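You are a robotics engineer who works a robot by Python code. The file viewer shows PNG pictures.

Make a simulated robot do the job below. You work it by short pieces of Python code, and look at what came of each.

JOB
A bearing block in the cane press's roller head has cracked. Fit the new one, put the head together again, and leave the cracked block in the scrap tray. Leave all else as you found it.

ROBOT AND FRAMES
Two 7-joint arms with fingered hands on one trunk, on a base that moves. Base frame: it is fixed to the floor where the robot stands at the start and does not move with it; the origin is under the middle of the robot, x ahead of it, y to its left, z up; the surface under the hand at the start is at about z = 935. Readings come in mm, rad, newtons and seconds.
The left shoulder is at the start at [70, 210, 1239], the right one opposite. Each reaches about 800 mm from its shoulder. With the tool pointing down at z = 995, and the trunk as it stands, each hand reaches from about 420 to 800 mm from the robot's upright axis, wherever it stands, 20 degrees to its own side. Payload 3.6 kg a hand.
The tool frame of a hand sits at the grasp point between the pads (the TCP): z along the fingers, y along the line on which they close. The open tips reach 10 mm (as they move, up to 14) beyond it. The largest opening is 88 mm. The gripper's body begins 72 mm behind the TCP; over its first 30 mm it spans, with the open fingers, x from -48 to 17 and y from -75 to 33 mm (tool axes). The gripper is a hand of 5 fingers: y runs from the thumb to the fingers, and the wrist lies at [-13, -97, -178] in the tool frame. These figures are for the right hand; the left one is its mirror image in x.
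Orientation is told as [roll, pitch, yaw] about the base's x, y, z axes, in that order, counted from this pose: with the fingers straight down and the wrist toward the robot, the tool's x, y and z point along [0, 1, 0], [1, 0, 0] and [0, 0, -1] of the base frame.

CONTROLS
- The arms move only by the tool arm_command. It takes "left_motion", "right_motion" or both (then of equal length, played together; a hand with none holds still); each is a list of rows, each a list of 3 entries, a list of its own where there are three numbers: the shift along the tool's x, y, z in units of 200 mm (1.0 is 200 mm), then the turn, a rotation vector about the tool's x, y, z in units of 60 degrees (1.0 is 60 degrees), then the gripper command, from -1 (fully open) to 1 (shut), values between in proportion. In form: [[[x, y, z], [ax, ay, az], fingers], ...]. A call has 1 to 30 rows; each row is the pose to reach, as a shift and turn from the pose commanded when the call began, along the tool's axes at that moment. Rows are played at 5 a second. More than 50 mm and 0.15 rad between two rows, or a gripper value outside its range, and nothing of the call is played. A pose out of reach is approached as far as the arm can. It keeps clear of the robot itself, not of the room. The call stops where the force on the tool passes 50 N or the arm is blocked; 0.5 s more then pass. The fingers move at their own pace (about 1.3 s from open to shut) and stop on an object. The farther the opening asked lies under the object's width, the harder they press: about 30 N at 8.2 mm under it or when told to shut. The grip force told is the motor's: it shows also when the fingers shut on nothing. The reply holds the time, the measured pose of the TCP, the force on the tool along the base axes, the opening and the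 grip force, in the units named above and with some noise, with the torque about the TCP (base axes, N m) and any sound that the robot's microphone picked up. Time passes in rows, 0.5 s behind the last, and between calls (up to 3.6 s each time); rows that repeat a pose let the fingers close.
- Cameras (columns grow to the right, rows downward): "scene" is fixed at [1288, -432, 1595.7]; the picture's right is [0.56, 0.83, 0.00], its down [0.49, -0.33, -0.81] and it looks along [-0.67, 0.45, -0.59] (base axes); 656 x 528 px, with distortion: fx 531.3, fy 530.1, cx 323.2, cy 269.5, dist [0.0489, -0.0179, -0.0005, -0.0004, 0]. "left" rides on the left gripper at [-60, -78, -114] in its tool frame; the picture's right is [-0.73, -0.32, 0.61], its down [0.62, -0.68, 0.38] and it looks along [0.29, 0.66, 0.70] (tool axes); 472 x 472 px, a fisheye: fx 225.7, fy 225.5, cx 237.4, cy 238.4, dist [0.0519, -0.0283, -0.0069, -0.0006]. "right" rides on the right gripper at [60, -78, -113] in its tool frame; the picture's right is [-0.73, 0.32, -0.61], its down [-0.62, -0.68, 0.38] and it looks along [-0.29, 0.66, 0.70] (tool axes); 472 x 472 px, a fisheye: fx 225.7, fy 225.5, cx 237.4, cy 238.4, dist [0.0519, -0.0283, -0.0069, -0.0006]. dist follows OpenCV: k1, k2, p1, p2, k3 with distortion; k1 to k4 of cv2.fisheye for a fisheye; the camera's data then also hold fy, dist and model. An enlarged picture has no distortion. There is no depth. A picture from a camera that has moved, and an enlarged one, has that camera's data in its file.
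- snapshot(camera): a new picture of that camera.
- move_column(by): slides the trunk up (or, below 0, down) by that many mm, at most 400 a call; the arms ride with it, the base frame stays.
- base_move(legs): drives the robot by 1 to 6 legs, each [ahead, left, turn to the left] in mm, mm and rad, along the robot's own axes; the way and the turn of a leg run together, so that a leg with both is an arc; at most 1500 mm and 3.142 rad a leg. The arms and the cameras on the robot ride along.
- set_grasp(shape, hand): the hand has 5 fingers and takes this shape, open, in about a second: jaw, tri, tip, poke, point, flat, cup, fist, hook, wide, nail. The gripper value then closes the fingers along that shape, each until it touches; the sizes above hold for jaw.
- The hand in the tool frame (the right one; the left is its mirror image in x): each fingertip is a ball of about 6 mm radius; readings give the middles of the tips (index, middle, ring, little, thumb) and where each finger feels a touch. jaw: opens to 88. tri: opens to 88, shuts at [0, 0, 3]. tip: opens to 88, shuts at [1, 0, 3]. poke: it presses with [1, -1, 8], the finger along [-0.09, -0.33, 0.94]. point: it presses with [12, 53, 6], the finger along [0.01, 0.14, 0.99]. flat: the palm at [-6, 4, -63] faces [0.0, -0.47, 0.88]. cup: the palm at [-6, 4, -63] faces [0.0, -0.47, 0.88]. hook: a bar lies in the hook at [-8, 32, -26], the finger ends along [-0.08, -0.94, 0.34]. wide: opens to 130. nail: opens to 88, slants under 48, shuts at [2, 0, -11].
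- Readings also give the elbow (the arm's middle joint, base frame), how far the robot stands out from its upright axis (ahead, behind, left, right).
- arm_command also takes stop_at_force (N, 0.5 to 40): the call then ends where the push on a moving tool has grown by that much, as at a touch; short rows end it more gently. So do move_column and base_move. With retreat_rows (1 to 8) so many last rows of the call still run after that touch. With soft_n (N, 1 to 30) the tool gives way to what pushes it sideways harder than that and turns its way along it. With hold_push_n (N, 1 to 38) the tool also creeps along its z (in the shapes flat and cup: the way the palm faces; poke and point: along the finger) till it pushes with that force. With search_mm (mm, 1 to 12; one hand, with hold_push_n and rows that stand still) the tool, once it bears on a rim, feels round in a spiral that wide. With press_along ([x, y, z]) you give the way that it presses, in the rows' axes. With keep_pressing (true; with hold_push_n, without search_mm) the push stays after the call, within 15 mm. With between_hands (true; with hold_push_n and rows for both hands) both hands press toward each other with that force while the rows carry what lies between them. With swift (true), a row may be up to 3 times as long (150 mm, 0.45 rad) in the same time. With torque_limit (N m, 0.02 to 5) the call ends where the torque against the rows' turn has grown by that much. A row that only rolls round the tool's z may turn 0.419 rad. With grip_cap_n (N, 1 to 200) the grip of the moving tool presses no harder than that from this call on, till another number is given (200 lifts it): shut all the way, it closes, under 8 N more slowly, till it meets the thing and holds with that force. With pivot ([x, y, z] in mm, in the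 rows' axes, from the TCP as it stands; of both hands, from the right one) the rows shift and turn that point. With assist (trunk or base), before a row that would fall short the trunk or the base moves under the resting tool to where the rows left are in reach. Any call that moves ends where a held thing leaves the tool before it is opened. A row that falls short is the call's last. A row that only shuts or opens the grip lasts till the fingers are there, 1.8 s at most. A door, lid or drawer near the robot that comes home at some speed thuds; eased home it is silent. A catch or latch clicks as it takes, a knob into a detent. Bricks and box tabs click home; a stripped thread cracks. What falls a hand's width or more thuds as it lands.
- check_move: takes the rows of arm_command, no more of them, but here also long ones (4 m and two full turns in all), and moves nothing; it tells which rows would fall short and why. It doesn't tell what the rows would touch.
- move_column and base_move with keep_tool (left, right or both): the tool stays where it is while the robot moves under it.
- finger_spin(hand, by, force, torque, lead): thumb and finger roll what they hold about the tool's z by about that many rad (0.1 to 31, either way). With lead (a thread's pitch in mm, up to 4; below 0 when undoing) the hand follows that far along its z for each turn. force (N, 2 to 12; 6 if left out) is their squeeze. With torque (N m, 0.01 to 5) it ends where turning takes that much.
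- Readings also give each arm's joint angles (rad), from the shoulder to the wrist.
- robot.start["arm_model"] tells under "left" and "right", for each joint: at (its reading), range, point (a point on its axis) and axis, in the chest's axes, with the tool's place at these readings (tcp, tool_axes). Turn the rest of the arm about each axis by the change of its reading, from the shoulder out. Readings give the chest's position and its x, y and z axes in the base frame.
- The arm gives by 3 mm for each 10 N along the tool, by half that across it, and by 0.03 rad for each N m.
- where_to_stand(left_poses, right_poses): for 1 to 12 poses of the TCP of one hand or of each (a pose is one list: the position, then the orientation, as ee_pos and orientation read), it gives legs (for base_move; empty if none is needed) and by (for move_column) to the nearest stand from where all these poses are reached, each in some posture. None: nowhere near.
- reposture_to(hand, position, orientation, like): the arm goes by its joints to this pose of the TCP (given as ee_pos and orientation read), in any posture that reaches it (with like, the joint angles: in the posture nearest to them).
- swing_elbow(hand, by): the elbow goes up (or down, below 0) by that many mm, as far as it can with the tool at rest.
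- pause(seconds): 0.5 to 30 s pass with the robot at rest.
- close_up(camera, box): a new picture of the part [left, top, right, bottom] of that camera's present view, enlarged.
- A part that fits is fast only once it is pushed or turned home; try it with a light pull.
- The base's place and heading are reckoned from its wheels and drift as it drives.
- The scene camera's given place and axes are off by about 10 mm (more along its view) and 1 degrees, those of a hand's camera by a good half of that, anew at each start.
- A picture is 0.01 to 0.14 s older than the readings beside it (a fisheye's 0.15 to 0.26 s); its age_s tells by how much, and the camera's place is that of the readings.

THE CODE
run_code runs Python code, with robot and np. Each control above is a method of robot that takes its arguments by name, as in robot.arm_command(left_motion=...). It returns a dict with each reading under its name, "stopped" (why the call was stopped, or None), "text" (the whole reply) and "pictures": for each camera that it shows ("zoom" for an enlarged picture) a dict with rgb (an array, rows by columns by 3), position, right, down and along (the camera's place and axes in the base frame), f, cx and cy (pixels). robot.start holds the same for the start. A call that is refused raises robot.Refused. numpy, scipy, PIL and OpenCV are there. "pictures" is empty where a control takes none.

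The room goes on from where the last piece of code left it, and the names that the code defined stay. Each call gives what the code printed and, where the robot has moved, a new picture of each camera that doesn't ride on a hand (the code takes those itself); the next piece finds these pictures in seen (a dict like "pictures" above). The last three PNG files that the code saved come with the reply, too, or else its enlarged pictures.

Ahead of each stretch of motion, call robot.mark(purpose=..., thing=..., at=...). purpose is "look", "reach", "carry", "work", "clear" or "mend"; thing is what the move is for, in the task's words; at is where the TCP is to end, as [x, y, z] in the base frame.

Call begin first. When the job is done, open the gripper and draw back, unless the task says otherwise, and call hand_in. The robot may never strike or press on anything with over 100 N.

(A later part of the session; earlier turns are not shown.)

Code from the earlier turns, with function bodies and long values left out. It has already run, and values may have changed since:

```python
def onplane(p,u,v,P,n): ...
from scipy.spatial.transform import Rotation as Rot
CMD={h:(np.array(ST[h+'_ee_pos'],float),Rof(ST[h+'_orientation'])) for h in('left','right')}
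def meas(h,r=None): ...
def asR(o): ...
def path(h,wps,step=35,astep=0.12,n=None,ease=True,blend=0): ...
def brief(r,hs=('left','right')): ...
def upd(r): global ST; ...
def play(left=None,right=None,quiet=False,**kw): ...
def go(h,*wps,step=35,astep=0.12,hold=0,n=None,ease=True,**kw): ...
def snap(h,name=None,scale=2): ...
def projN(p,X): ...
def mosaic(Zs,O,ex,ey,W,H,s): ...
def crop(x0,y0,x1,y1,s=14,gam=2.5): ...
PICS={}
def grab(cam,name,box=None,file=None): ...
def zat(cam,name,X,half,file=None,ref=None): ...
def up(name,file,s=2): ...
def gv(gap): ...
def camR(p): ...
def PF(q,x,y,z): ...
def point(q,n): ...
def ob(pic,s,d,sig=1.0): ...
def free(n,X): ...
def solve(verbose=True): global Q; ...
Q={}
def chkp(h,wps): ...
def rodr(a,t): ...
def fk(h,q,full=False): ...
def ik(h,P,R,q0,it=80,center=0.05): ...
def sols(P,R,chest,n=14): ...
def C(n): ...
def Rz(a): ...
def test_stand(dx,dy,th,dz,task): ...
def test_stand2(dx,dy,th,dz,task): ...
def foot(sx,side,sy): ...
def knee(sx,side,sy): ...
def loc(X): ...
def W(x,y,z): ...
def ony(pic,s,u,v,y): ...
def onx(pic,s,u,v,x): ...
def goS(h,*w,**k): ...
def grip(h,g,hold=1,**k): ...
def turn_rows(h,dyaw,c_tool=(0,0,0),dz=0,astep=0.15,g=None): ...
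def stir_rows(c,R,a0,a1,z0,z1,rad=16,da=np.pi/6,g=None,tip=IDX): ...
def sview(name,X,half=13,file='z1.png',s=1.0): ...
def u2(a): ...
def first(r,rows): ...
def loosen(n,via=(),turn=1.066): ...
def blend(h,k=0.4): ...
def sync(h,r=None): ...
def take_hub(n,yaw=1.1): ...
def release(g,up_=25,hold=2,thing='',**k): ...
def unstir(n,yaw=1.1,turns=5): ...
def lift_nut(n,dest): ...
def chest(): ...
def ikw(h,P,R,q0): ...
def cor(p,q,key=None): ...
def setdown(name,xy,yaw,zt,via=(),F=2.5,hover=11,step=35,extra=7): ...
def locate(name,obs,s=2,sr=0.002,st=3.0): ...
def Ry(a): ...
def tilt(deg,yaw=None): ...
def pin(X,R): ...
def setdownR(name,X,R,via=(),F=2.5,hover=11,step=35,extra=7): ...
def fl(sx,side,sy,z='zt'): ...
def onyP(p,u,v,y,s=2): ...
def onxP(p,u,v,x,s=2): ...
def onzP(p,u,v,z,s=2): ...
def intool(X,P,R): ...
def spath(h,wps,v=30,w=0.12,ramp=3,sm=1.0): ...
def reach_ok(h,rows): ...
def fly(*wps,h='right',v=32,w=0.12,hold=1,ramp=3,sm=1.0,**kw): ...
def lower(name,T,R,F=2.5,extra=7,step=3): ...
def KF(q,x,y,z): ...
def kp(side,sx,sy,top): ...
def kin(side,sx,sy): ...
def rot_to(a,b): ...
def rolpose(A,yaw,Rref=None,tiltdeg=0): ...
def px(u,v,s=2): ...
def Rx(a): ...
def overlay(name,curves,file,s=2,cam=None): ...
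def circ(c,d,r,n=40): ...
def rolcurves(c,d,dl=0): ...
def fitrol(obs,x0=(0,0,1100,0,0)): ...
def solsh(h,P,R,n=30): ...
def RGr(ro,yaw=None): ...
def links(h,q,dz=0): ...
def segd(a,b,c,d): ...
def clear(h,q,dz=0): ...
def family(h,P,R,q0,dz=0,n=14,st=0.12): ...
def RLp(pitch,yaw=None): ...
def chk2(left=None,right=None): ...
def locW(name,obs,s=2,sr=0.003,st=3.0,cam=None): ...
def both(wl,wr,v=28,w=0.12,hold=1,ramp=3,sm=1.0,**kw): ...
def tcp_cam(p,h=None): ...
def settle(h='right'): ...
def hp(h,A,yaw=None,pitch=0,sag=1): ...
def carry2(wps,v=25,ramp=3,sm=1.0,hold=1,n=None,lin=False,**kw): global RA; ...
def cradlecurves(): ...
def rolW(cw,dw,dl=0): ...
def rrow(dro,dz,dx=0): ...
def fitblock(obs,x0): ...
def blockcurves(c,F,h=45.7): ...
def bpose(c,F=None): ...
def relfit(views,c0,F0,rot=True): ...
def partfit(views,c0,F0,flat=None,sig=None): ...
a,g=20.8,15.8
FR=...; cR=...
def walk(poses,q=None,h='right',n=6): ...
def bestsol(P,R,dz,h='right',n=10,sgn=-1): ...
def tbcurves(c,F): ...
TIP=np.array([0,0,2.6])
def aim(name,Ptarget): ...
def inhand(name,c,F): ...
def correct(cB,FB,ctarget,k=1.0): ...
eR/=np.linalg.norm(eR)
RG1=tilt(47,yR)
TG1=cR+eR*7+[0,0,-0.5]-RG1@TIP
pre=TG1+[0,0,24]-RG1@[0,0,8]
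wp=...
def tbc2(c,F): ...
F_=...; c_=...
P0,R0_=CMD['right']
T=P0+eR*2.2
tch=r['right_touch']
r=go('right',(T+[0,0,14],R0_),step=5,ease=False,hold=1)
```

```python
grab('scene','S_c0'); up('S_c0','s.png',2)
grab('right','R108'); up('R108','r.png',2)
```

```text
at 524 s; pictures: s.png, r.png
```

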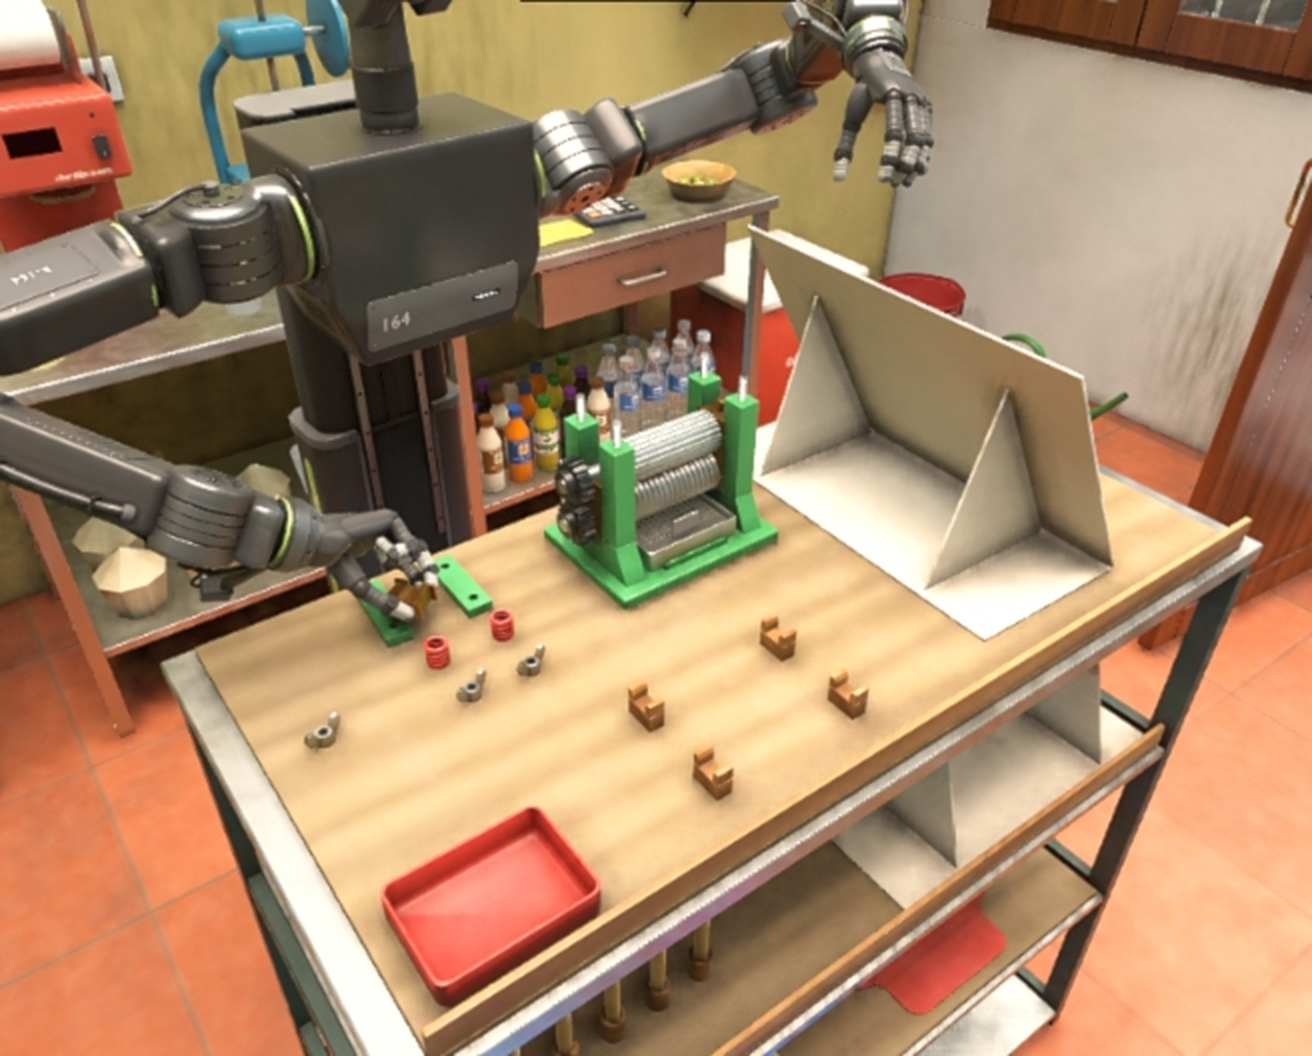

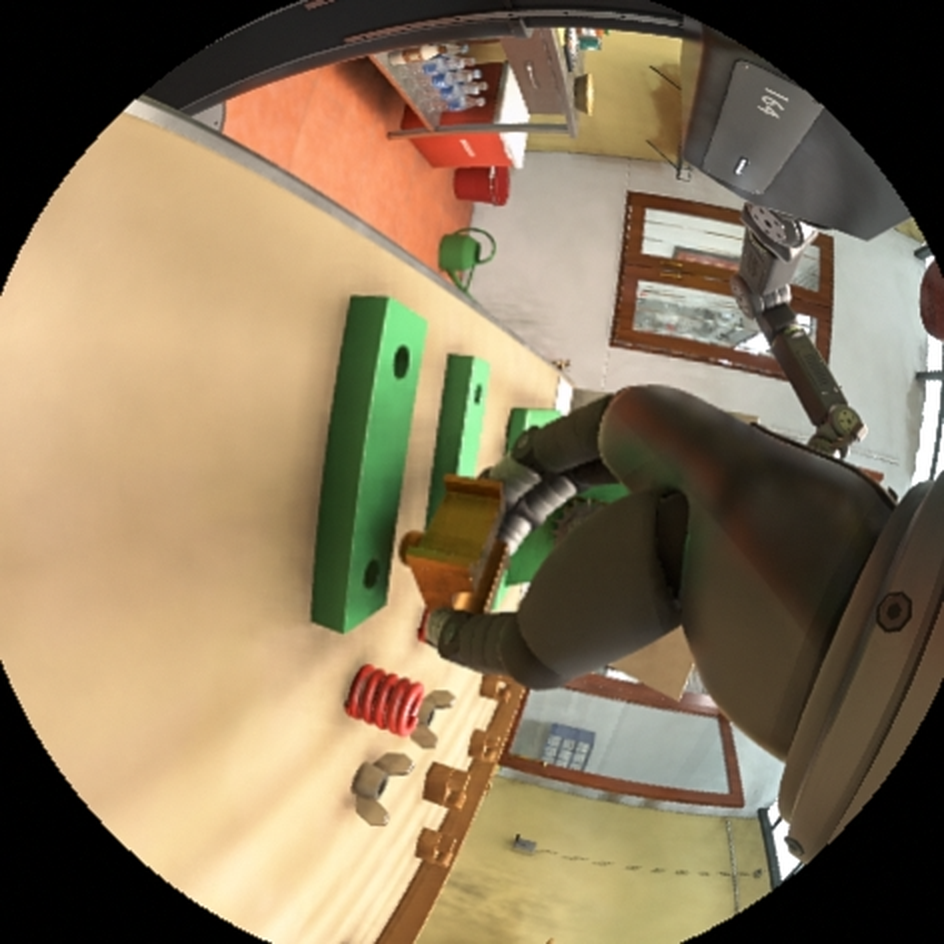

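```python
P0,R0c=CMD['right']
psi=0.55
RG1b=tilt(-43,psi)
PS=np.array([730,-245,0.])
wps=[('up',P0+[0,0,32],R0c),('via',np.array([640,-200,1050.]),tilt(5,1.3)),('over',np.array([728,-244,990.]),RG1b),('down',np.array([730,-245,958.]),RG1b)]
walk(wps)
print(chkp('right',[(p,r) for _,p,r in wps]))
```

```text
up [ 1.03  1.51 -1.25  2.11  2.35 -0.79 -2.27] err 0.0 mg 0.4 elbow [ 277. -496. 1197.] wrist [ 512. -331. 1143.] cam [ 496. -326. 1048.]
via [ 1.33  1.17 -1.22  1.78  1.83 -1.15 -0.69] err 0.0 mg 0.27 elbow [ 370. -455. 1189.] wrist [ 612. -295. 1228.] cam [ 546. -263. 1165.]
over [ 1.14  0.88 -1.09  0.9   2.21 -1.26 -0.41] err 0.0 mg 0.16 elbow [ 423. -398. 1136.] wrist [ 715. -408. 1111.] cam [ 674. -320. 1122.]
down [ 1.06  0.82 -0.96  0.81  2.12 -1.29 -0.47] err 0.0 mg 0.13 elbow [ 428. -384. 1116.] wrist [ 717. -409. 1079.] cam [ 676. -321. 1090.]
every row is in reach
at 524 s; pictures: scene
```

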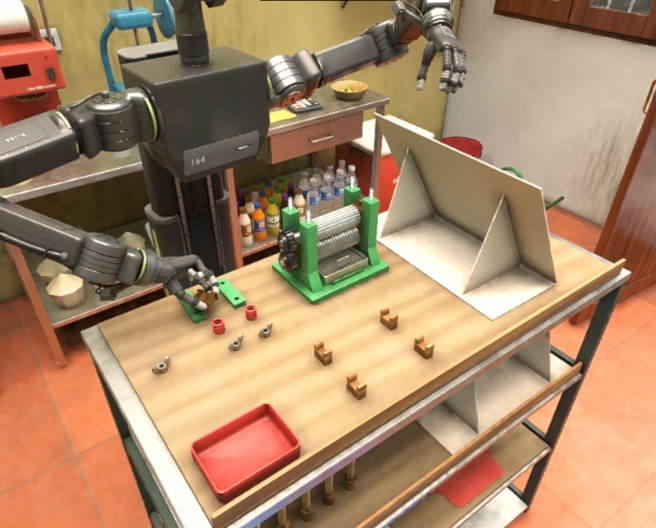

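```python
for PSx in ([712,-250],[705,-245]):
  for psi in (0.55,0.45):
    print(PSx,psi)
    S_=np.r_[PSx,0.]
    walk([('via',np.array([640,-200,1050.]),tilt(5,1.3)),('down',S_+[0,0,958],tilt(-43,psi)),('G2',S_+[0,0,976],tilt(48,psi)),('G2b',S_+[0,0,955],tilt(-42,psi)),('G3',S_+[0,0,957],tilt(14,psi))])
```

```text
[712, -250] 0.55
via [ 1.48  1.19 -1.41  1.78  1.89 -1.09 -0.71] err 0.0 mg 0.33 elbow [ 369. -456. 1205.] wrist [ 612. -295. 1228.] cam [ 546. -263. 1165.]
down [ 1.05  0.92 -1.07  0.95  2.23 -1.21 -0.46] err 0.0 mg 0.2 elbow [ 409. -407. 1123.] wrist [ 699. -414. 1079.] cam [ 658. -326. 1090.]
G2 [ 1.2   1.04 -1.47  1.97  0.29 -1.24  0.44] err 0.0 mg 0.17 elbow [ 394. -430. 1150.] wrist [ 566. -198. 1105.] cam [ 569. -182. 1010.]
G2b [ 1.03  0.92 -1.04  0.97  2.19 -1.21 -0.45] err 0.0 mg 0.21 elbow [ 408. -407. 1120.] wrist [ 698. -412. 1079.] cam [ 656. -324. 1087.]
G3 [ 1.15  1.12 -1.29  1.75  1.   -0.92  0.22] err 0.0 mg 0.32 elbow [ 376. -445. 1156.] wrist [ 615. -277. 1133.] cam [ 591. -217. 1059.]
[712, -250] 0.45
via [ 1.48  1.19 -1.41  1.78  1.89 -1.09 -0.71] err 0.0 mg 0.33 elbow [ 369. -456. 1205.] wrist [ 612. -295. 1228.] cam [ 546. -263. 1165.]
down [ 0.99  0.98 -1.03  1.08  2.2  -1.09 -0.35] err 0.0 mg 0.32 elbow [ 393. -421. 1120.] wrist [ 683. -412. 1079.] cam [ 650. -320. 1090.]
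G2 [ 1.25  0.99 -1.53  1.94  0.3  -1.34  0.53] err 0.0 mg 0.07 elbow [ 407. -420. 1155.] wrist [ 572. -183. 1105.] cam [ 577. -168. 1010.]
G2b [ 0.98  0.98 -1.03  1.09  2.18 -1.08 -0.35] err 0.0 mg 0.25 elbow [ 392. -421. 1119.] wrist [ 682. -410. 1079.] cam [ 649. -318. 1087.]
G3 [ 1.16  1.1  -1.3   1.77  0.92 -0.97  0.37] err 0.0 mg 0.42 elbow [ 380. -443. 1155.] wrist [ 613. -267. 1133.] cam [ 595. -206. 1059.]
[705, -245] 0.55
via [ 1.48  1.19 -1.41  1.78  1.89 -1.09 -0.71] err 0.0 mg 0.33 elbow [ 369. -456. 1205.] wrist [ 612. -295. 1228.] cam [ 546. -263. 1165.]
down [ 1.03  0.95 -1.07  1.02  2.23 -1.18 -0.43] err 0.0 mg 0.23 elbow [ 402. -414. 1122.] wrist [ 692. -409. 1079.] cam [ 651. -321. 1090.]
G2 [ 1.19  1.04 -1.47  2.    0.28 -1.26  0.46] err 0.0 mg 0.15 elbow [ 394. -430. 1150.] wrist [ 559. -193. 1105.] cam [ 562. -177. 1010.]
G2b [ 1.01  0.95 -1.04  1.04  2.2  -1.17 -0.43] err 0.0 mg 0.24 elbow [ 401. -414. 1119.] wrist [ 691. -407. 1079.] cam [ 649. -319. 1087.]
G3 [ 1.14  1.12 -1.28  1.79  0.98 -0.93  0.25] err 0.0 mg 0.34 elbow [ 374. -447. 1155.] wrist [ 608. -272. 1133.] cam [ 584. -212. 1059.]
[705, -245] 0.45
via [ 1.48  1.19 -1.41  1.78  1.89 -1.09 -0.71] err 0.0 mg 0.33 elbow [ 369. -456. 1205.] wrist [ 612. -295. 1228.] cam [ 546. -263. 1165.]
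down [ 0.97  1.   -1.03  1.14  2.2  -1.06 -0.33] err 0.0 mg 0.35 elbow [ 387. -427. 1121.] wrist [ 676. -407. 1079.] cam [ 643. -315. 1090.]
G2 [ 1.26  0.99 -1.54  1.97  0.3  -1.36  0.54] err 0.0 mg 0.05 elbow [ 408. -420. 1155.] wrist [ 565. -178. 1105.] cam [ 570. -163. 1010.]
G2b [ 0.97  1.01 -1.04  1.15  2.19 -1.05 -0.33] err 0.0 mg 0.23 elbow [ 386. -427. 1121.] wrist [ 675. -405. 1079.] cam [ 642. -313. 1087.]
G3 [ 1.15  1.11 -1.3   1.81  0.91 -0.98  0.4 ] err 0.0 mg 0.43 elbow [ 378. -444. 1155.] wrist [ 606. -262. 1133.] cam [ 588. -201. 1059.]
at 524 s; pictures: none, as the robot has not moved
```

```python
psi=0.58; PS=np.array([712,-250,0.])
robot.mark(purpose='mend',thing='right top block',at=[712,-250,958])
settle('right'); P0,R0c=CMD['right']
r=fly((P0+[0,0,30],R0c),(np.array([630,-205,1040.]),tilt(5,1.35)),(PS+[0,0,995],tilt(-41,psi+0.03)),(PS+[0,0,972],tilt(-43,psi)),v=26,w=0.11,grip_cap_n=14)
print(r['right_fingertips'],r.get('right_touch'))
grab('right','R109'); 
zat('right','R109_t',PS+[0,0,965],55,'r.png')
zat('scene','S_tb6',PS+[0,0,965],45,'s.png')
```

```text
t=530.5 stopped=None
 right pos [710.2, -249.5, 972.3] ori [0.747, -0.001, 0.579] F [0.7, -0.2, -1.3] T [-0.02, 0.0, 0.0] gap 25.5 gf 14.6
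 right_touch: [[8.4, 15.3, 2.7], [-7.5, 15.6, 3.5], None, None, [0.3, -15.6, 2.0]]
 right joints allow a turn about the tool's z of: [1.92, -0.349]
 stops so far: 1, the hardest at 58 N
[[7.6, 19.4, 3.4], [-6.7, 20.5, 3.9], [-20.5, -4.4, -54.7], [-30.6, -5.4, -58.4], [0.2, -19.3, 1.7]] [[8.4, 15.3, 2.7], [-7.5, 15.6, 3.5], None, None, [0.3, -15.6, 2.0]]
at 530 s; pictures: scene, r.png, s.png
```

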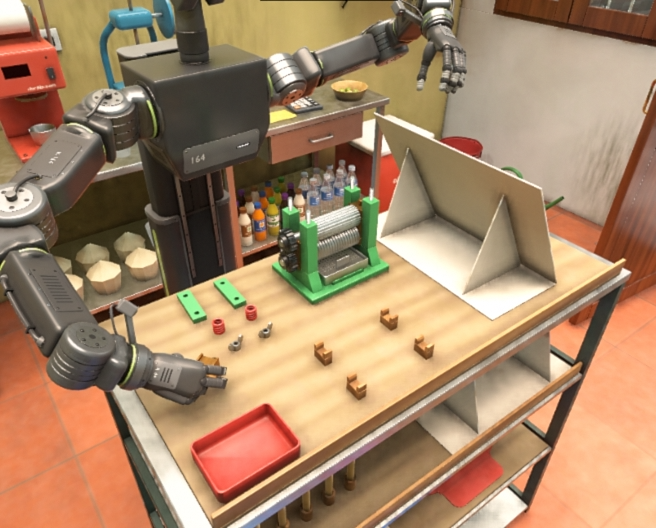

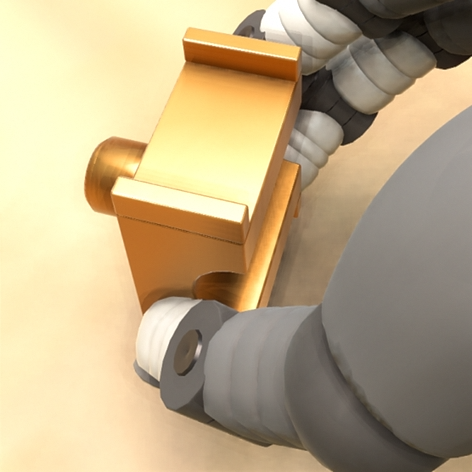

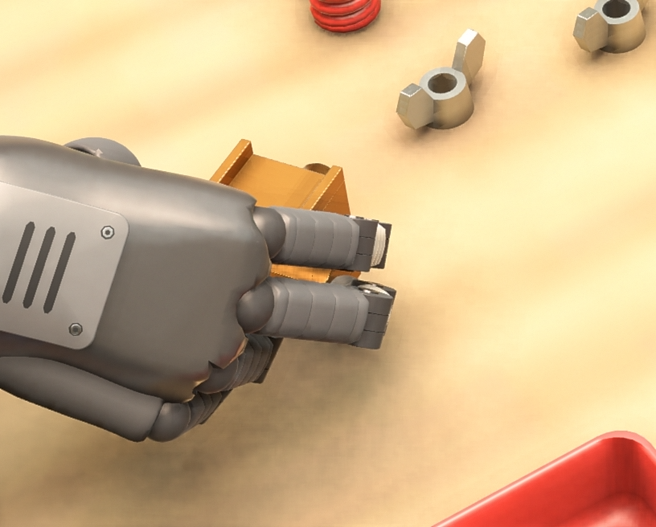

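```python
up('R109_t','r.png',2)
```

```text
at 530 s; pictures: r.png
```

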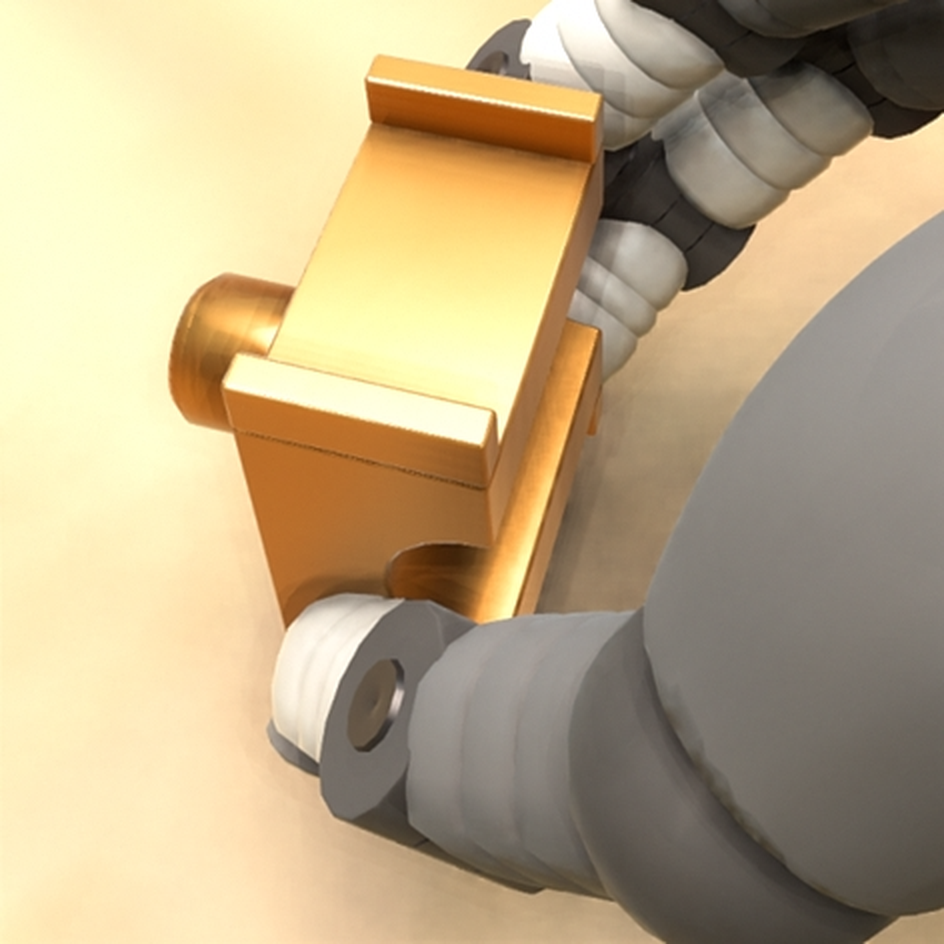

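```python
yv=np.array([np.cos(psi),np.sin(psi),0]); zv=np.array([-np.sin(psi),np.cos(psi),0]); F0=np.c_[np.cross(yv,zv),yv,zv]
c0=np.array([712,-250,978.])
B=[((20.8,15.8,8.5),(376,55)),((20.8,15.8,-8.5),(602,93)),((20.8,13.2,8.5),(365,79)),((20.8,13.2,-8.5),(598,121)),((15.85,13.2,8.5),(371,122)),((15.85,13.2,-8.5),(593,162)),
((20.8,-13.2,8.5),(236,352)),((20.8,-13.2,-8.5),(496,411)),((20.8,-15.8,8.5),(221,387)),((20.8,-15.8,-8.5),(487,448)),((15.85,-15.8,-8.5),(485,488)),((-20.8,15.8,-8.5),(599,433))]
Bs=[((20.8,-15.8,8.5),(243,139)),((20.8,-13.2,8.5),(251,141)),((20.8,13.2,8.5),(334,165)),((20.8,15.8,8.5),(343,168))]
c,F=partfit([(C('R109_t'),2,B),(C('S_tb6'),1,Bs)],c0,F0)
BH=inhand('R109_t',c,F); print(tcp_cam(PICS['R109_t'])[0])
overlay('R109_t',tbcurves(c,F),'r.png',2)
print('lowest corners',sorted([(c+F@[-20.8,y,z])[2].round(1) for y in(-15.8,15.8) for z in(-8.5,8.5)]))
```

```text
c [ 710.1 -250.5  980.9] yaw 0.592 F [[0.03, 0.81, -0.59], [0.02, 0.59, 0.81], [1.0, -0.04, 0.0]] rms 1.14 shifts [array([ 1.2,  1.5, -1.1]), array([-1.2, -1.5,  1.1])]
tips in part frame [[-4.2, 21.2, 6.9], [-14.2, 22.3, -3.3], [-9.6, -17.6, 2.1]]
[ 711.13 -249.83  973.17]
lowest corners [np.float64(959.5), np.float64(959.5), np.float64(960.7), np.float64(960.7)]
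at 530 s; pictures: r.png
```

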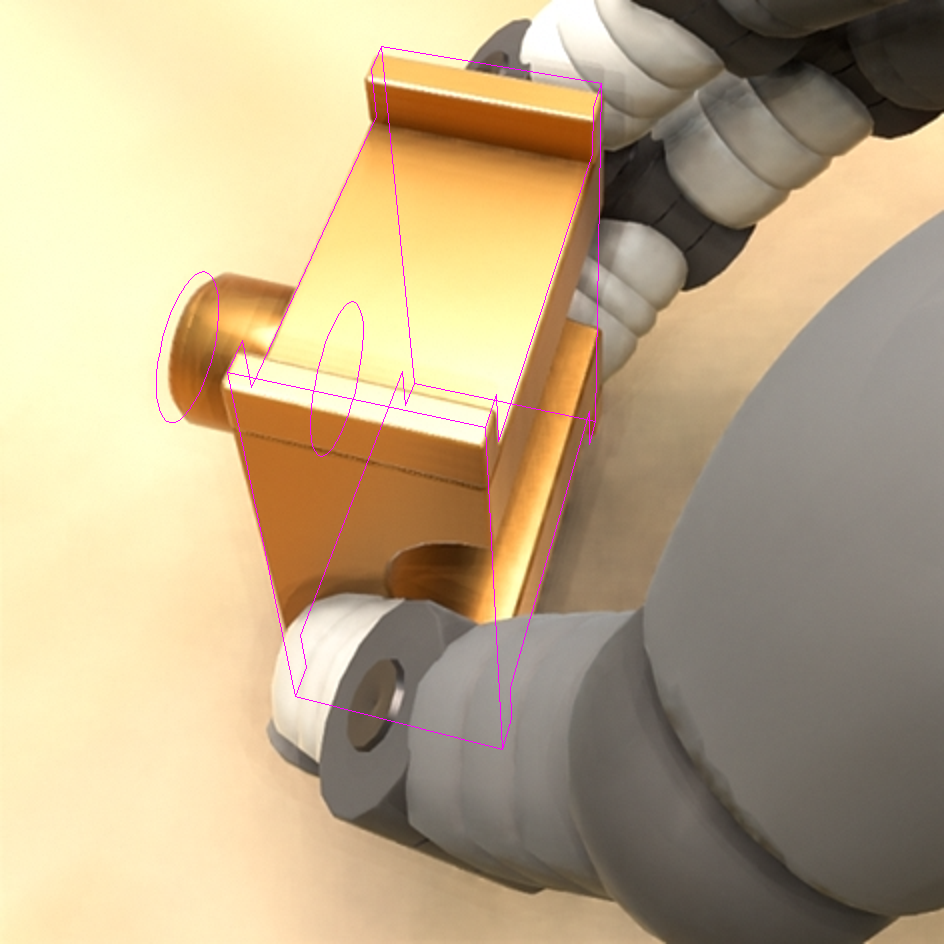

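```python
settle('right'); P0,R0c=CMD['right']
A=Rot.from_rotvec(np.cross(F[:,0],[0,0,1.])).as_matrix()
R1=A@R0c
r=go('right',(P0+[0,0,-9],R1),(P0+[0,0,-21],R1),step=3.5,ease=False,stop_at_force=2.5)
print(r['right_fingertips'],r.get('right_touch'))
zat('right','R110_t',PS+[0,0,958],55); up('R110_t','r.png',2)
zat('scene','S_tb7',PS+[0,0,955],35,'s.png')
print(tcp_cam(PICS['R110_t'])[0])
```

```text
t=532.3 stopped=stopped in row 6 (right hand): the force on the tool changed by as much as was asked; the commanded pose now lies on the row's line, as far along as the tool got
 right pos [711.4, -249.1, 957.8] ori [0.753, -0.037, 0.581] F [-0.9, 0.6, -0.5] T [-0.02, 0.01, -0.03] gap 27.1 gf 13.9
 right_touch: [[6.1, 16.1, 3.1], [-7.8, 15.9, 3.0], None, None, [1.4, -16.6, 1.5]]
 right joints allow a turn about the tool's z of: [1.92, -0.349]
 stops so far: 1, the hardest at 58 N
 stopped in row 6 (right hand): the force on the tool changed by as much as was asked; the commanded pose now lies on the row's line, as far along as the tool got
[[6.3, 19.7, 2.7], [-7.9, 19.7, 3.3], [-20.5, -4.4, -54.7], [-30.6, -5.4, -58.4], [1.7, -20.2, 2.1]] [[6.1, 16.1, 3.1], [-7.8, 15.9, 3.0], None, None, [1.4, -16.6, 1.5]]
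[ 712.37 -251.47  958.05]
at 532 s; pictures: scene, r.png, s.png
```

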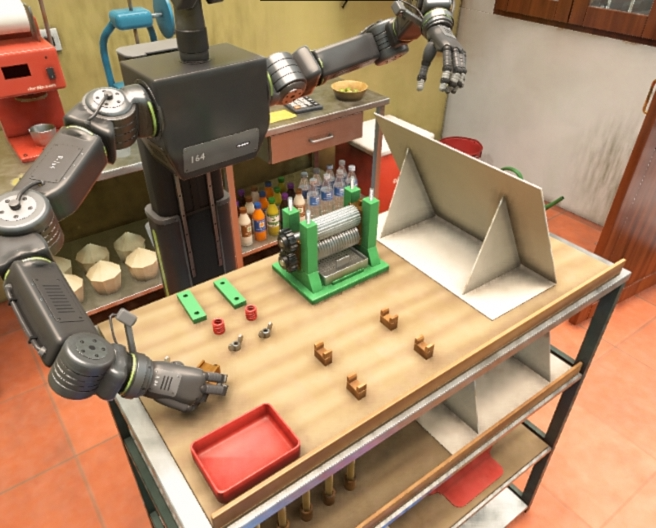

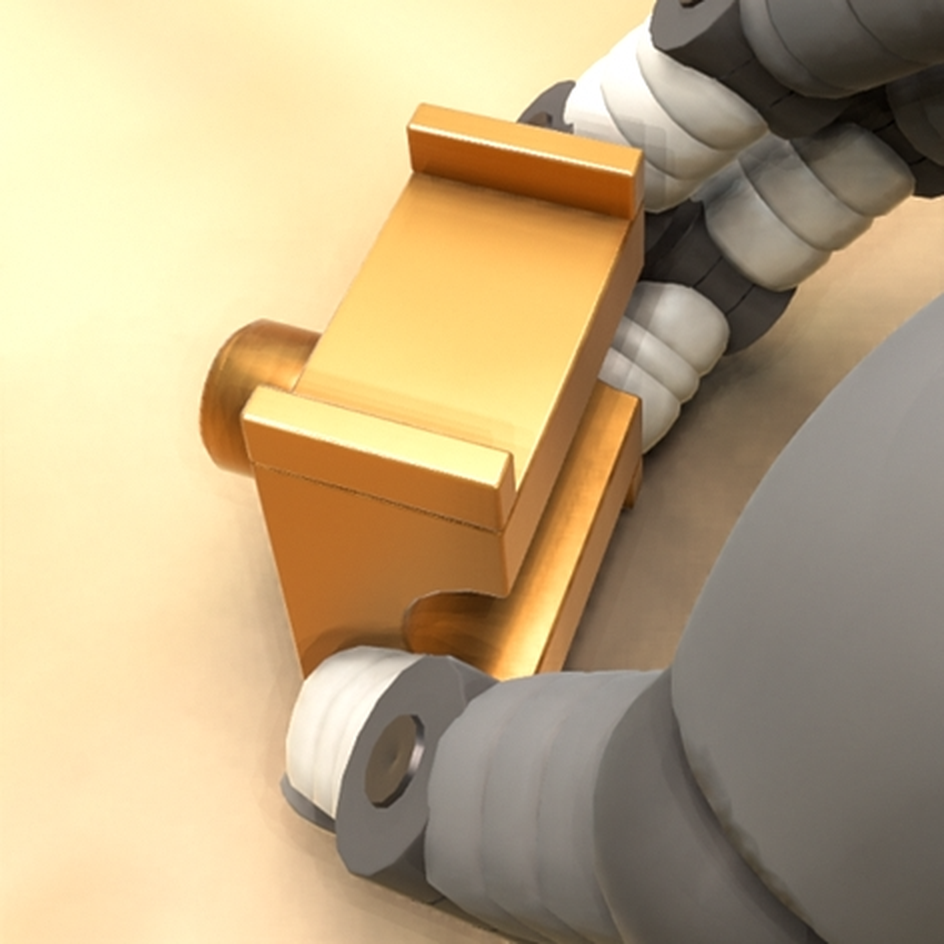

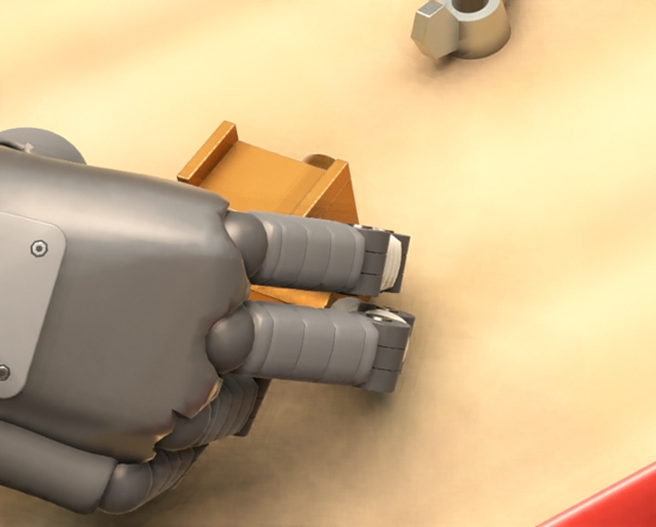

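```python
for t2 in(-42,-36,-30):
    walk([('G2',PS+[0,0,976],tilt(90+t2,psi)),('via',np.array([650,-120,1130.]),tilt(0,1.1)),('hov',W(10,-75.6,1125),tilt(t2)),('dn',W(10,-75.6,1092),tilt(t2))])
```

```text
G2 [ 1.25  1.06 -1.54  1.98  0.3  -1.2   0.46] err 0.0 mg 0.22 elbow [ 392. -433. 1166.] wrist [ 563. -202. 1111.] cam [ 568. -186. 1010.]
via [ 1.7   0.98 -1.45  1.75  1.83 -1.15 -0.23] err 0.0 mg 0.26 elbow [ 416. -417. 1250.] wrist [ 617. -215. 1315.] cam [ 554. -168. 1251.]
hov [ 1.73  0.46 -1.74  1.23  2.68 -1.41 -0.56] err 28.9 mg 0.0 elbow [ 495. -280. 1262.] wrist [ 708.  -79. 1256.] cam [ 613.  -69. 1257.]
dn [ 1.65  0.46 -1.71  1.24  2.61 -1.41 -0.58] err 24.8 mg 0.0 elbow [ 497. -281. 1240.] wrist [ 708.  -79. 1223.] cam [ 613.  -69. 1224.]
G2 [ 1.23  1.03 -1.56  1.99  0.18 -1.26  0.46] err 0.0 mg 0.15 elbow [ 396. -428. 1160.] wrist [ 556. -191. 1098.] cam [ 566. -184.  996.]
via [ 1.7   0.98 -1.45  1.75  1.83 -1.15 -0.23] err 0.0 mg 0.22 elbow [ 416. -417. 1250.] wrist [ 617. -215. 1315.] cam [ 554. -168. 1251.]
hov [ 1.7   0.5  -1.62  1.31  2.53 -1.41 -0.52] err 9.5 mg 0.0 elbow [ 493. -291. 1255.] wrist [ 694.  -79. 1269.] cam [ 599.  -69. 1260.]
dn [ 1.6   0.5  -1.57  1.33  2.44 -1.41 -0.53] err 6.5 mg 0.0 elbow [ 494. -293. 1228.] wrist [ 694.  -79. 1236.] cam [ 599.  -69. 1227.]
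G2 [ 1.2   1.01 -1.58  1.99  0.06 -1.32  0.46] err 0.0 mg 0.09 elbow [ 399. -423. 1152.] wrist [ 550. -182. 1083.] cam [ 565. -183.  982.]
via [ 1.7   0.98 -1.45  1.75  1.83 -1.15 -0.23] err 0.0 mg 0.16 elbow [ 416. -417. 1250.] wrist [ 617. -215. 1315.] cam [ 554. -168. 1251.]
hov [ 1.66  0.53 -1.52  1.39  2.39 -1.4  -0.48] err 0.0 mg 0.01 elbow [ 490. -301. 1246.] wrist [ 679.  -80. 1280.] cam [ 584.  -70. 1262.]
dn [ 1.59  0.54 -1.52  1.41  2.35 -1.37 -0.52] err 0.0 mg 0.02 elbow [ 490. -303. 1228.] wrist [ 679.  -80. 1247.] cam [ 584.  -70. 1229.]
at 532 s; pictures: none, as the robot has not moved
```

```python
B=[((20.8,15.8,8.5),(421,102)),((20.8,15.8,-8.5),(642,149)),((20.8,13.2,8.5),(407,128)),((20.8,13.2,-8.5),(634,179)),((15.85,13.2,8.5),(413,170)),((15.85,13.2,-8.5),(630,219)),
((20.8,-13.2,8.5),(259,385)),((20.8,-13.2,-8.5),(512,452)),((20.8,-15.8,8.5),(241,420)),((20.8,-15.8,-8.5),(499,489)),((15.85,-15.8,-8.5),(501,531)),((-20.8,15.8,-8.5),(633,511))]
Bs=[((20.8,-15.8,8.5),(225,120)),((20.8,-13.2,8.5),(235,123)),((20.8,13.2,8.5),(337,158)),((20.8,15.8,8.5),(348,162)),((20.8,-15.8,-8.5),(177,177)),((20.8,-13.2,-8.5),(188,181))]
c,F=partfit([(C('R110_t'),2,B),(C('S_tb7'),1,Bs)],c-[0,0,15],F,sig=[0.5,2])
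cS=np.r_[c[:2],963.8]; psi2=np.arctan2(F[1,1],F[0,1]); print(cS,psi2)
```

```text
c [ 710. -253.  967.] yaw 0.462 F [[0.04, 0.84, -0.54], [0.02, 0.54, 0.84], [1.0, -0.04, 0.0]] rms 1.35 shifts [array([ 0.1,  0.2, -0.1]), array([-2.1, -3.2,  1.7])]
[ 710.   -253.04  963.8 ] 0.5749373688241262
at 532 s; pictures: none, as the robot has not moved
```

```python
settle('right'); P0,R0c=CMD['right']
RG2=tilt(49,psi2); zv=np.array([-np.sin(psi2),np.cos(psi2),0]); yv=np.array([np.cos(psi2),np.sin(psi2),0])
cS=np.array([711,-251.7,963.8])
TG2=cS+[0,0,10]+1.5*zv-RG2@np.array([0.5,0,2])
robot.mark(purpose='mend',thing='right top block',at=TG2.tolist())
r=play(right=[(P0,R0c,gv(g_)) for g_ in(22,27,31,35,42,50,52)],grip_cap_n=14,quiet=True)
print(r['right_finger_gap'],r.get('right_touch'))
zat('scene','S_tb8',PS+[0,0,960],35,'s.png')
zat('right','R111_t',PS+[0,0,958],55); up('R111_t','r.png',2)
```

```text
50.3 None
at 535 s; pictures: scene, s.png, r.png
```

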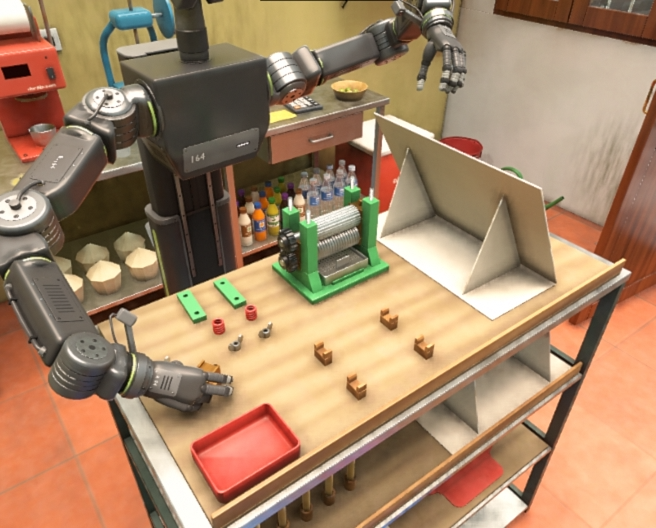

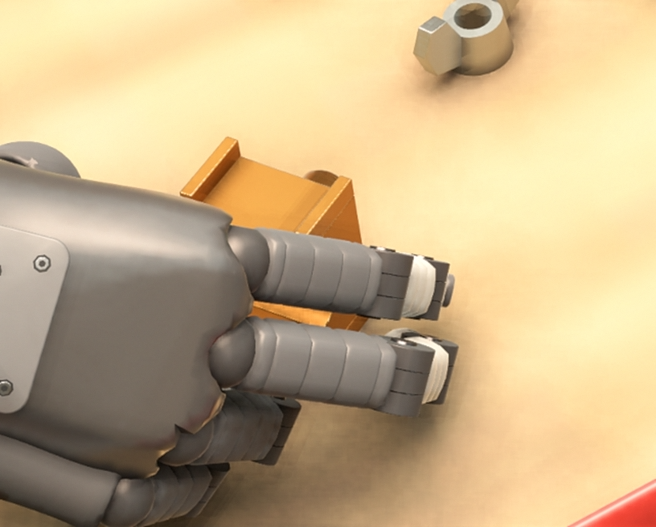

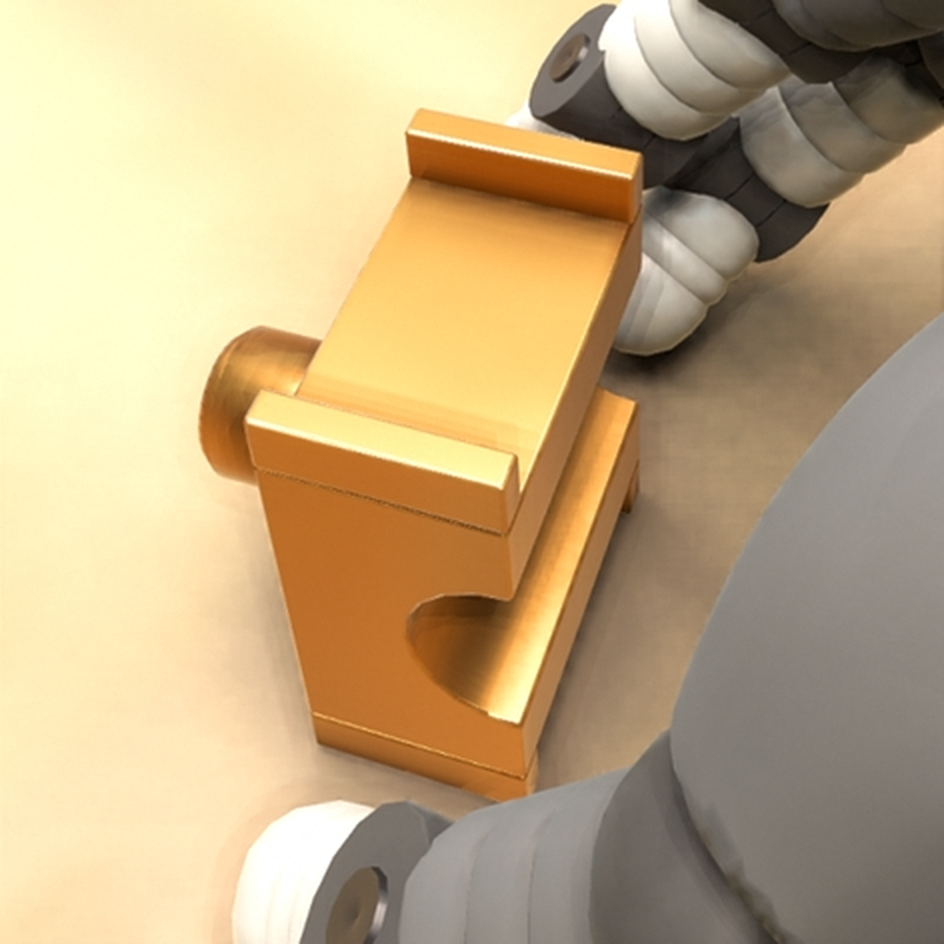

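```python
B=[((20.8,15.8,8.5),(419,108)),((20.8,15.8,-8.5),(641,153)),((20.8,13.2,8.5),(405,133)),((20.8,13.2,-8.5),(633,182)),((15.85,13.2,8.5),(411,176)),((15.85,13.2,-8.5),(629,223)),
((20.8,-13.2,8.5),(262,390)),((20.8,-13.2,-8.5),(516,455)),((20.8,-15.8,8.5),(245,424)),((20.8,-15.8,-8.5),(504,491)),((15.85,-15.8,-8.5),(506,534)),((-20.8,15.8,-8.5),(631,513)),((-20.8,-15.8,8.5),(318,741)),((-15.85,-15.8,8.5),(313,713)),((-15.85,-15.8,-8.5),(526,776))]
c,F=partfit([(C('R111_t'),2,B)],c,F,sig=[0.01])
for uv in[(405,632),(512,597),(522,722)]:
    X=onplane(C('R111_t'),*px(*uv),c+F@[0,-15.8,0],F[:,1]); print((F.T@(X-c)).round(1))
print(tcp_cam(PICS['R111_t'])[0],meas('right')[0])
```

```text
c [ 711.7 -251.   964. ] yaw 0.472 F [[0.01, 0.84, -0.54], [0.01, 0.54, 0.84], [1.0, -0.02, 0.0]] rms 2.81 shifts [array([ 0.,  0., -0.])]
[  0.8 -15.8  -0.6]
[  9.  -15.8  -8.9]
[ -6.9 -15.8  -9.1]
[ 712.43 -251.29  958.26] [ 711.5 -248.9  958.1]
at 535 s; pictures: none, as the robot has not moved
```

```python
cS=np.array([711.5,-251.2,963.8]); psi2=0.572
RG2=tilt(49,psi2); zv=np.array([-np.sin(psi2),np.cos(psi2),0]); yv=np.array([np.cos(psi2),np.sin(psi2),0])
TG2=cS+[0,0,10.5]+1.7*zv-RG2@np.array([0.5,0,2])
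settle('right'); P0,R0c=CMD['right']
r=fly((P0+[0,0,8],tilt(-38,psi2),gv(54)),(cS+[0,0,16],tilt(0,psi2)),(TG2,RG2),v=12,w=0.13,hold=2)
zat('right','R112_t',cS+[0,0,5],70); up('R112_t','r.png',2)
zat('scene','S_tb9',PS+[0,0,965],35,'s.png')
print(TG2,tcp_cam(PICS['R112_t'])[0],r['right_fingertips'])
overlay('R112_t',tbcurves(cS,np.c_[[0,0,1.],yv,zv]),'r.png',2)
```

```text
t=538.7 stopped=None
 right pos [708.8, -246.5, 974.7] ori [-0.851, -0.003, 0.569] F [0.7, -0.5, 0.8] T [-0.01, 0.01, 0.01] gap 52.7 gf 0.0
 left_mean force: [-0.12, -0.13, -0.09]
 right_mean force: [-0.05, 0.26, -0.24]
 right joints allow a turn about the tool's z of: [0.349, -2.269]
 stops so far: 1, the hardest at 58 N
[ 709.94 -248.78  975.99] [ 707.98 -247.73  974.64] [[8.4, 32.2, 2.8], [-6.7, 33.4, 2.8], [-20.7, -5.5, -46.4], [-30.4, -6.8, -52.0], [0.0, -33.0, 1.9]]
at 539 s; pictures: scene, s.png, r.png
```

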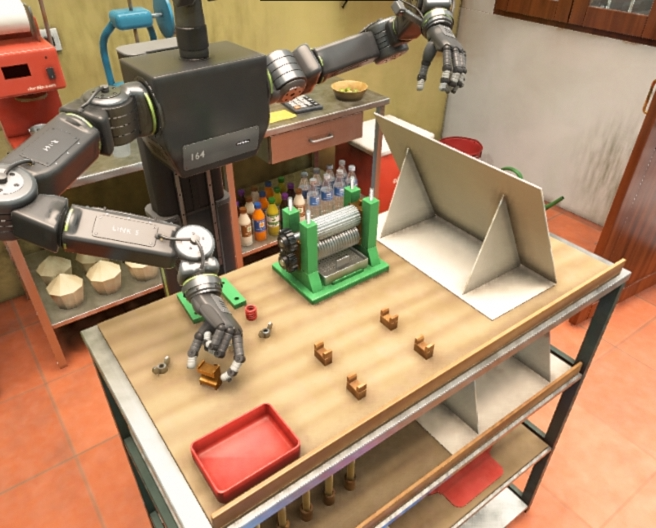

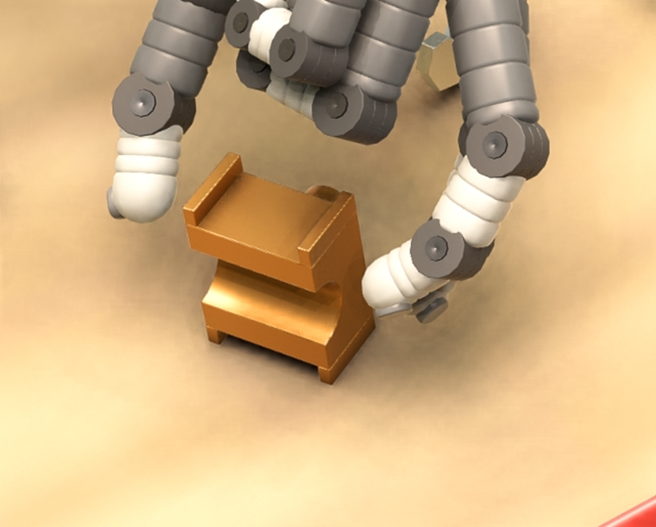

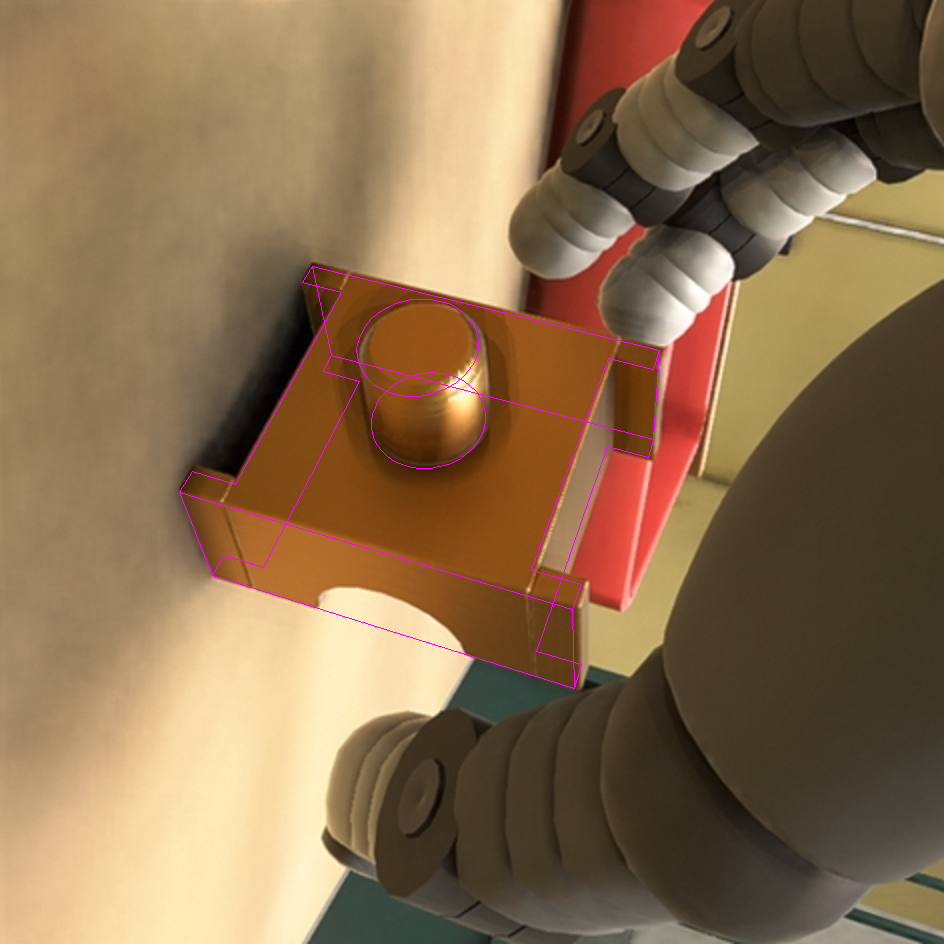

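```python
TG2=cS+[0,0,10.2]+1.2*zv-RG2@np.array([0.5,0,2])
Pn=aim('R112_t',TG2); print(Pn,CMD['right'][0])
Pn=CMD['right'][0]+0.8*(Pn-CMD['right'][0])
r=play(right=[(Pn,RG2,gv(46)),(Pn,RG2,gv(40)),(Pn,RG2,gv(38))],quiet=True,grip_cap_n=14)
zat('right','R113_t',cS+[0,0,5],70)
Pc,Rc=tcp_cam(PICS['R113_t']); FS=np.c_[[0,0,1.],yv,zv]
print(Pc,meas('right')[0],[ (FS.T@(Pc+Rc@np.array(r['right_fingertips'][i])-cS)).round(1).tolist() for i in(0,1,4)])
overlay('R113_t',tbcurves(cS,FS),'r.png',2)
```

```text
[ 712.17 -250.24  977.04] [ 709.94 -248.78  975.99]
[ 711.25 -249.7   974.98] [ 712.5 -249.2  976.4] [[3.4, 24.4, 2.8], [15.4, 25.3, -5.8], [9.5, -22.8, -0.6]]
at 540 s; pictures: scene, r.png
```

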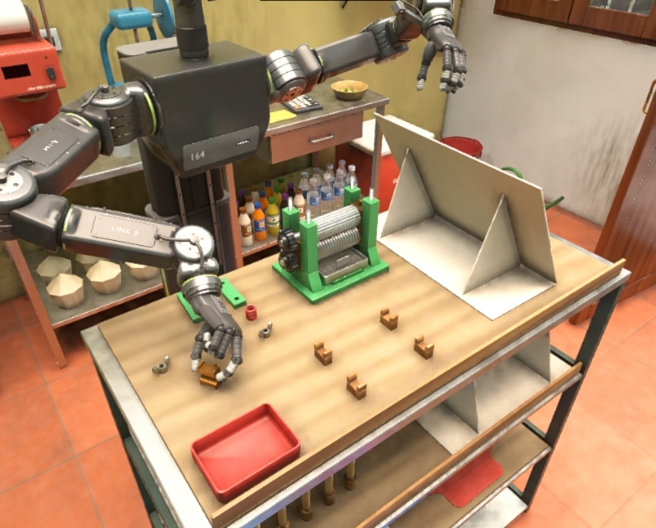

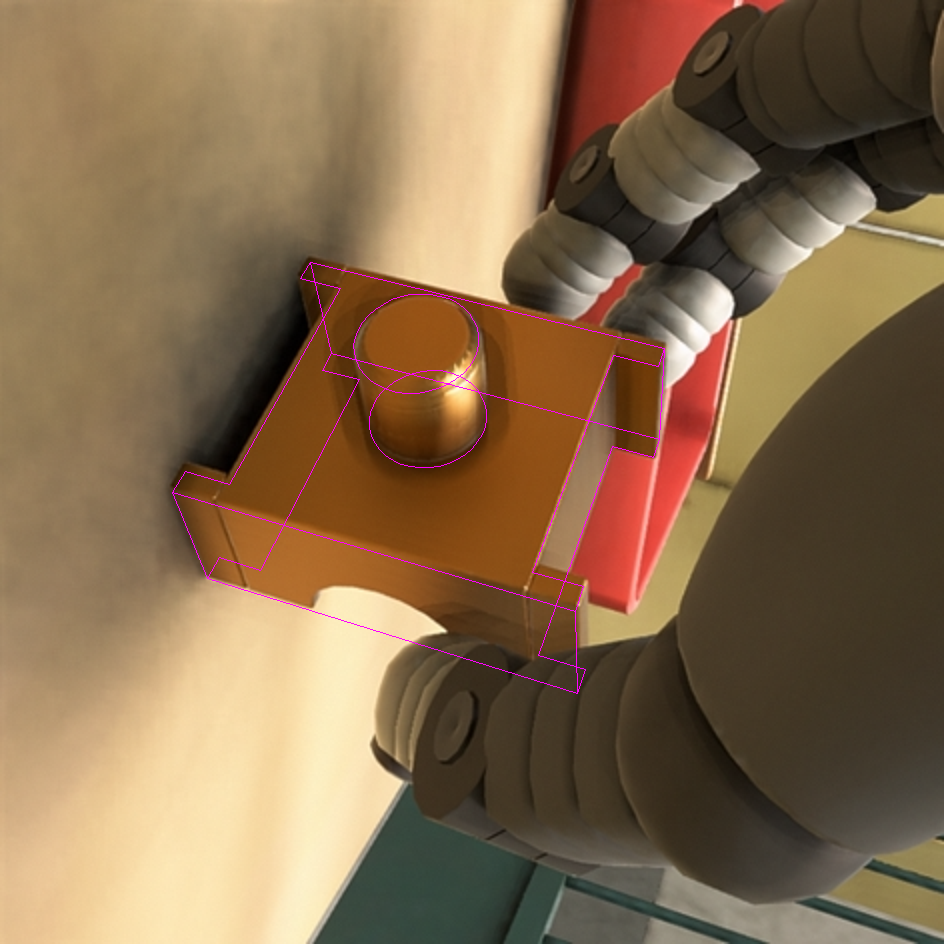

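```python
Pn=CMD['right'][0]+1.4*zv+[0,0,0.5]-0.5*yv
r=play(right=[(Pn,RG2,gv(36)),(Pn,RG2,gv(32)),(Pn,RG2,gv(28)),(Pn,RG2,1),(Pn,RG2,1)],grip_cap_n=14)
print(r['right_fingertips'])
assert 22<r['right_finger_gap']<30 and sum(t is not None for t in r['right_touch'])==3
zat('right','R114_t',cS+[0,0,5],70)
Pc,Rc=tcp_cam(PICS['R114_t'])
print(Pc,meas('right')[0],[ (FS.T@(Pc+Rc@np.array(r['right_fingertips'][i])-cS)).round(1).tolist() for i in(0,1,4)])
overlay('R114_t',tbcurves(cS,FS),'r.png',2)
```

```text
t=541.6 stopped=None
 right pos [709.5, -247.5, 977.1] ori [-0.851, -0.003, 0.569] F [0.2, 0.1, -0.4] T [-0.02, 0.03, 0.01] gap 27.2 gf 14.1
 left_mean force: [-0.17, 0.15, 0.03]
 right_mean force: [0.15, -0.16, -0.01]
 right_touch: [[7.5, 15.6, 2.9], [-6.9, 16.6, 2.1], None, None, [0.1, -14.8, 1.4]]
 right joints allow a turn about the tool's z of: [0.349, -2.269]
 stops so far: 1, the hardest at 58 N
[[7.1, 20.0, 2.5], [-6.5, 19.7, 4.1], [-20.9, -6.2, -51.7], [-30.3, -7.0, -56.4], [0.4, -18.8, 1.8]]
[ 709.29 -246.89  976.23] [ 709.5 -247.5  977.1] [[5.5, 20.5, 7.6], [14.7, 20.2, -2.6], [10.9, -18.3, 3.8]]
at 542 s; pictures: scene, r.png
```

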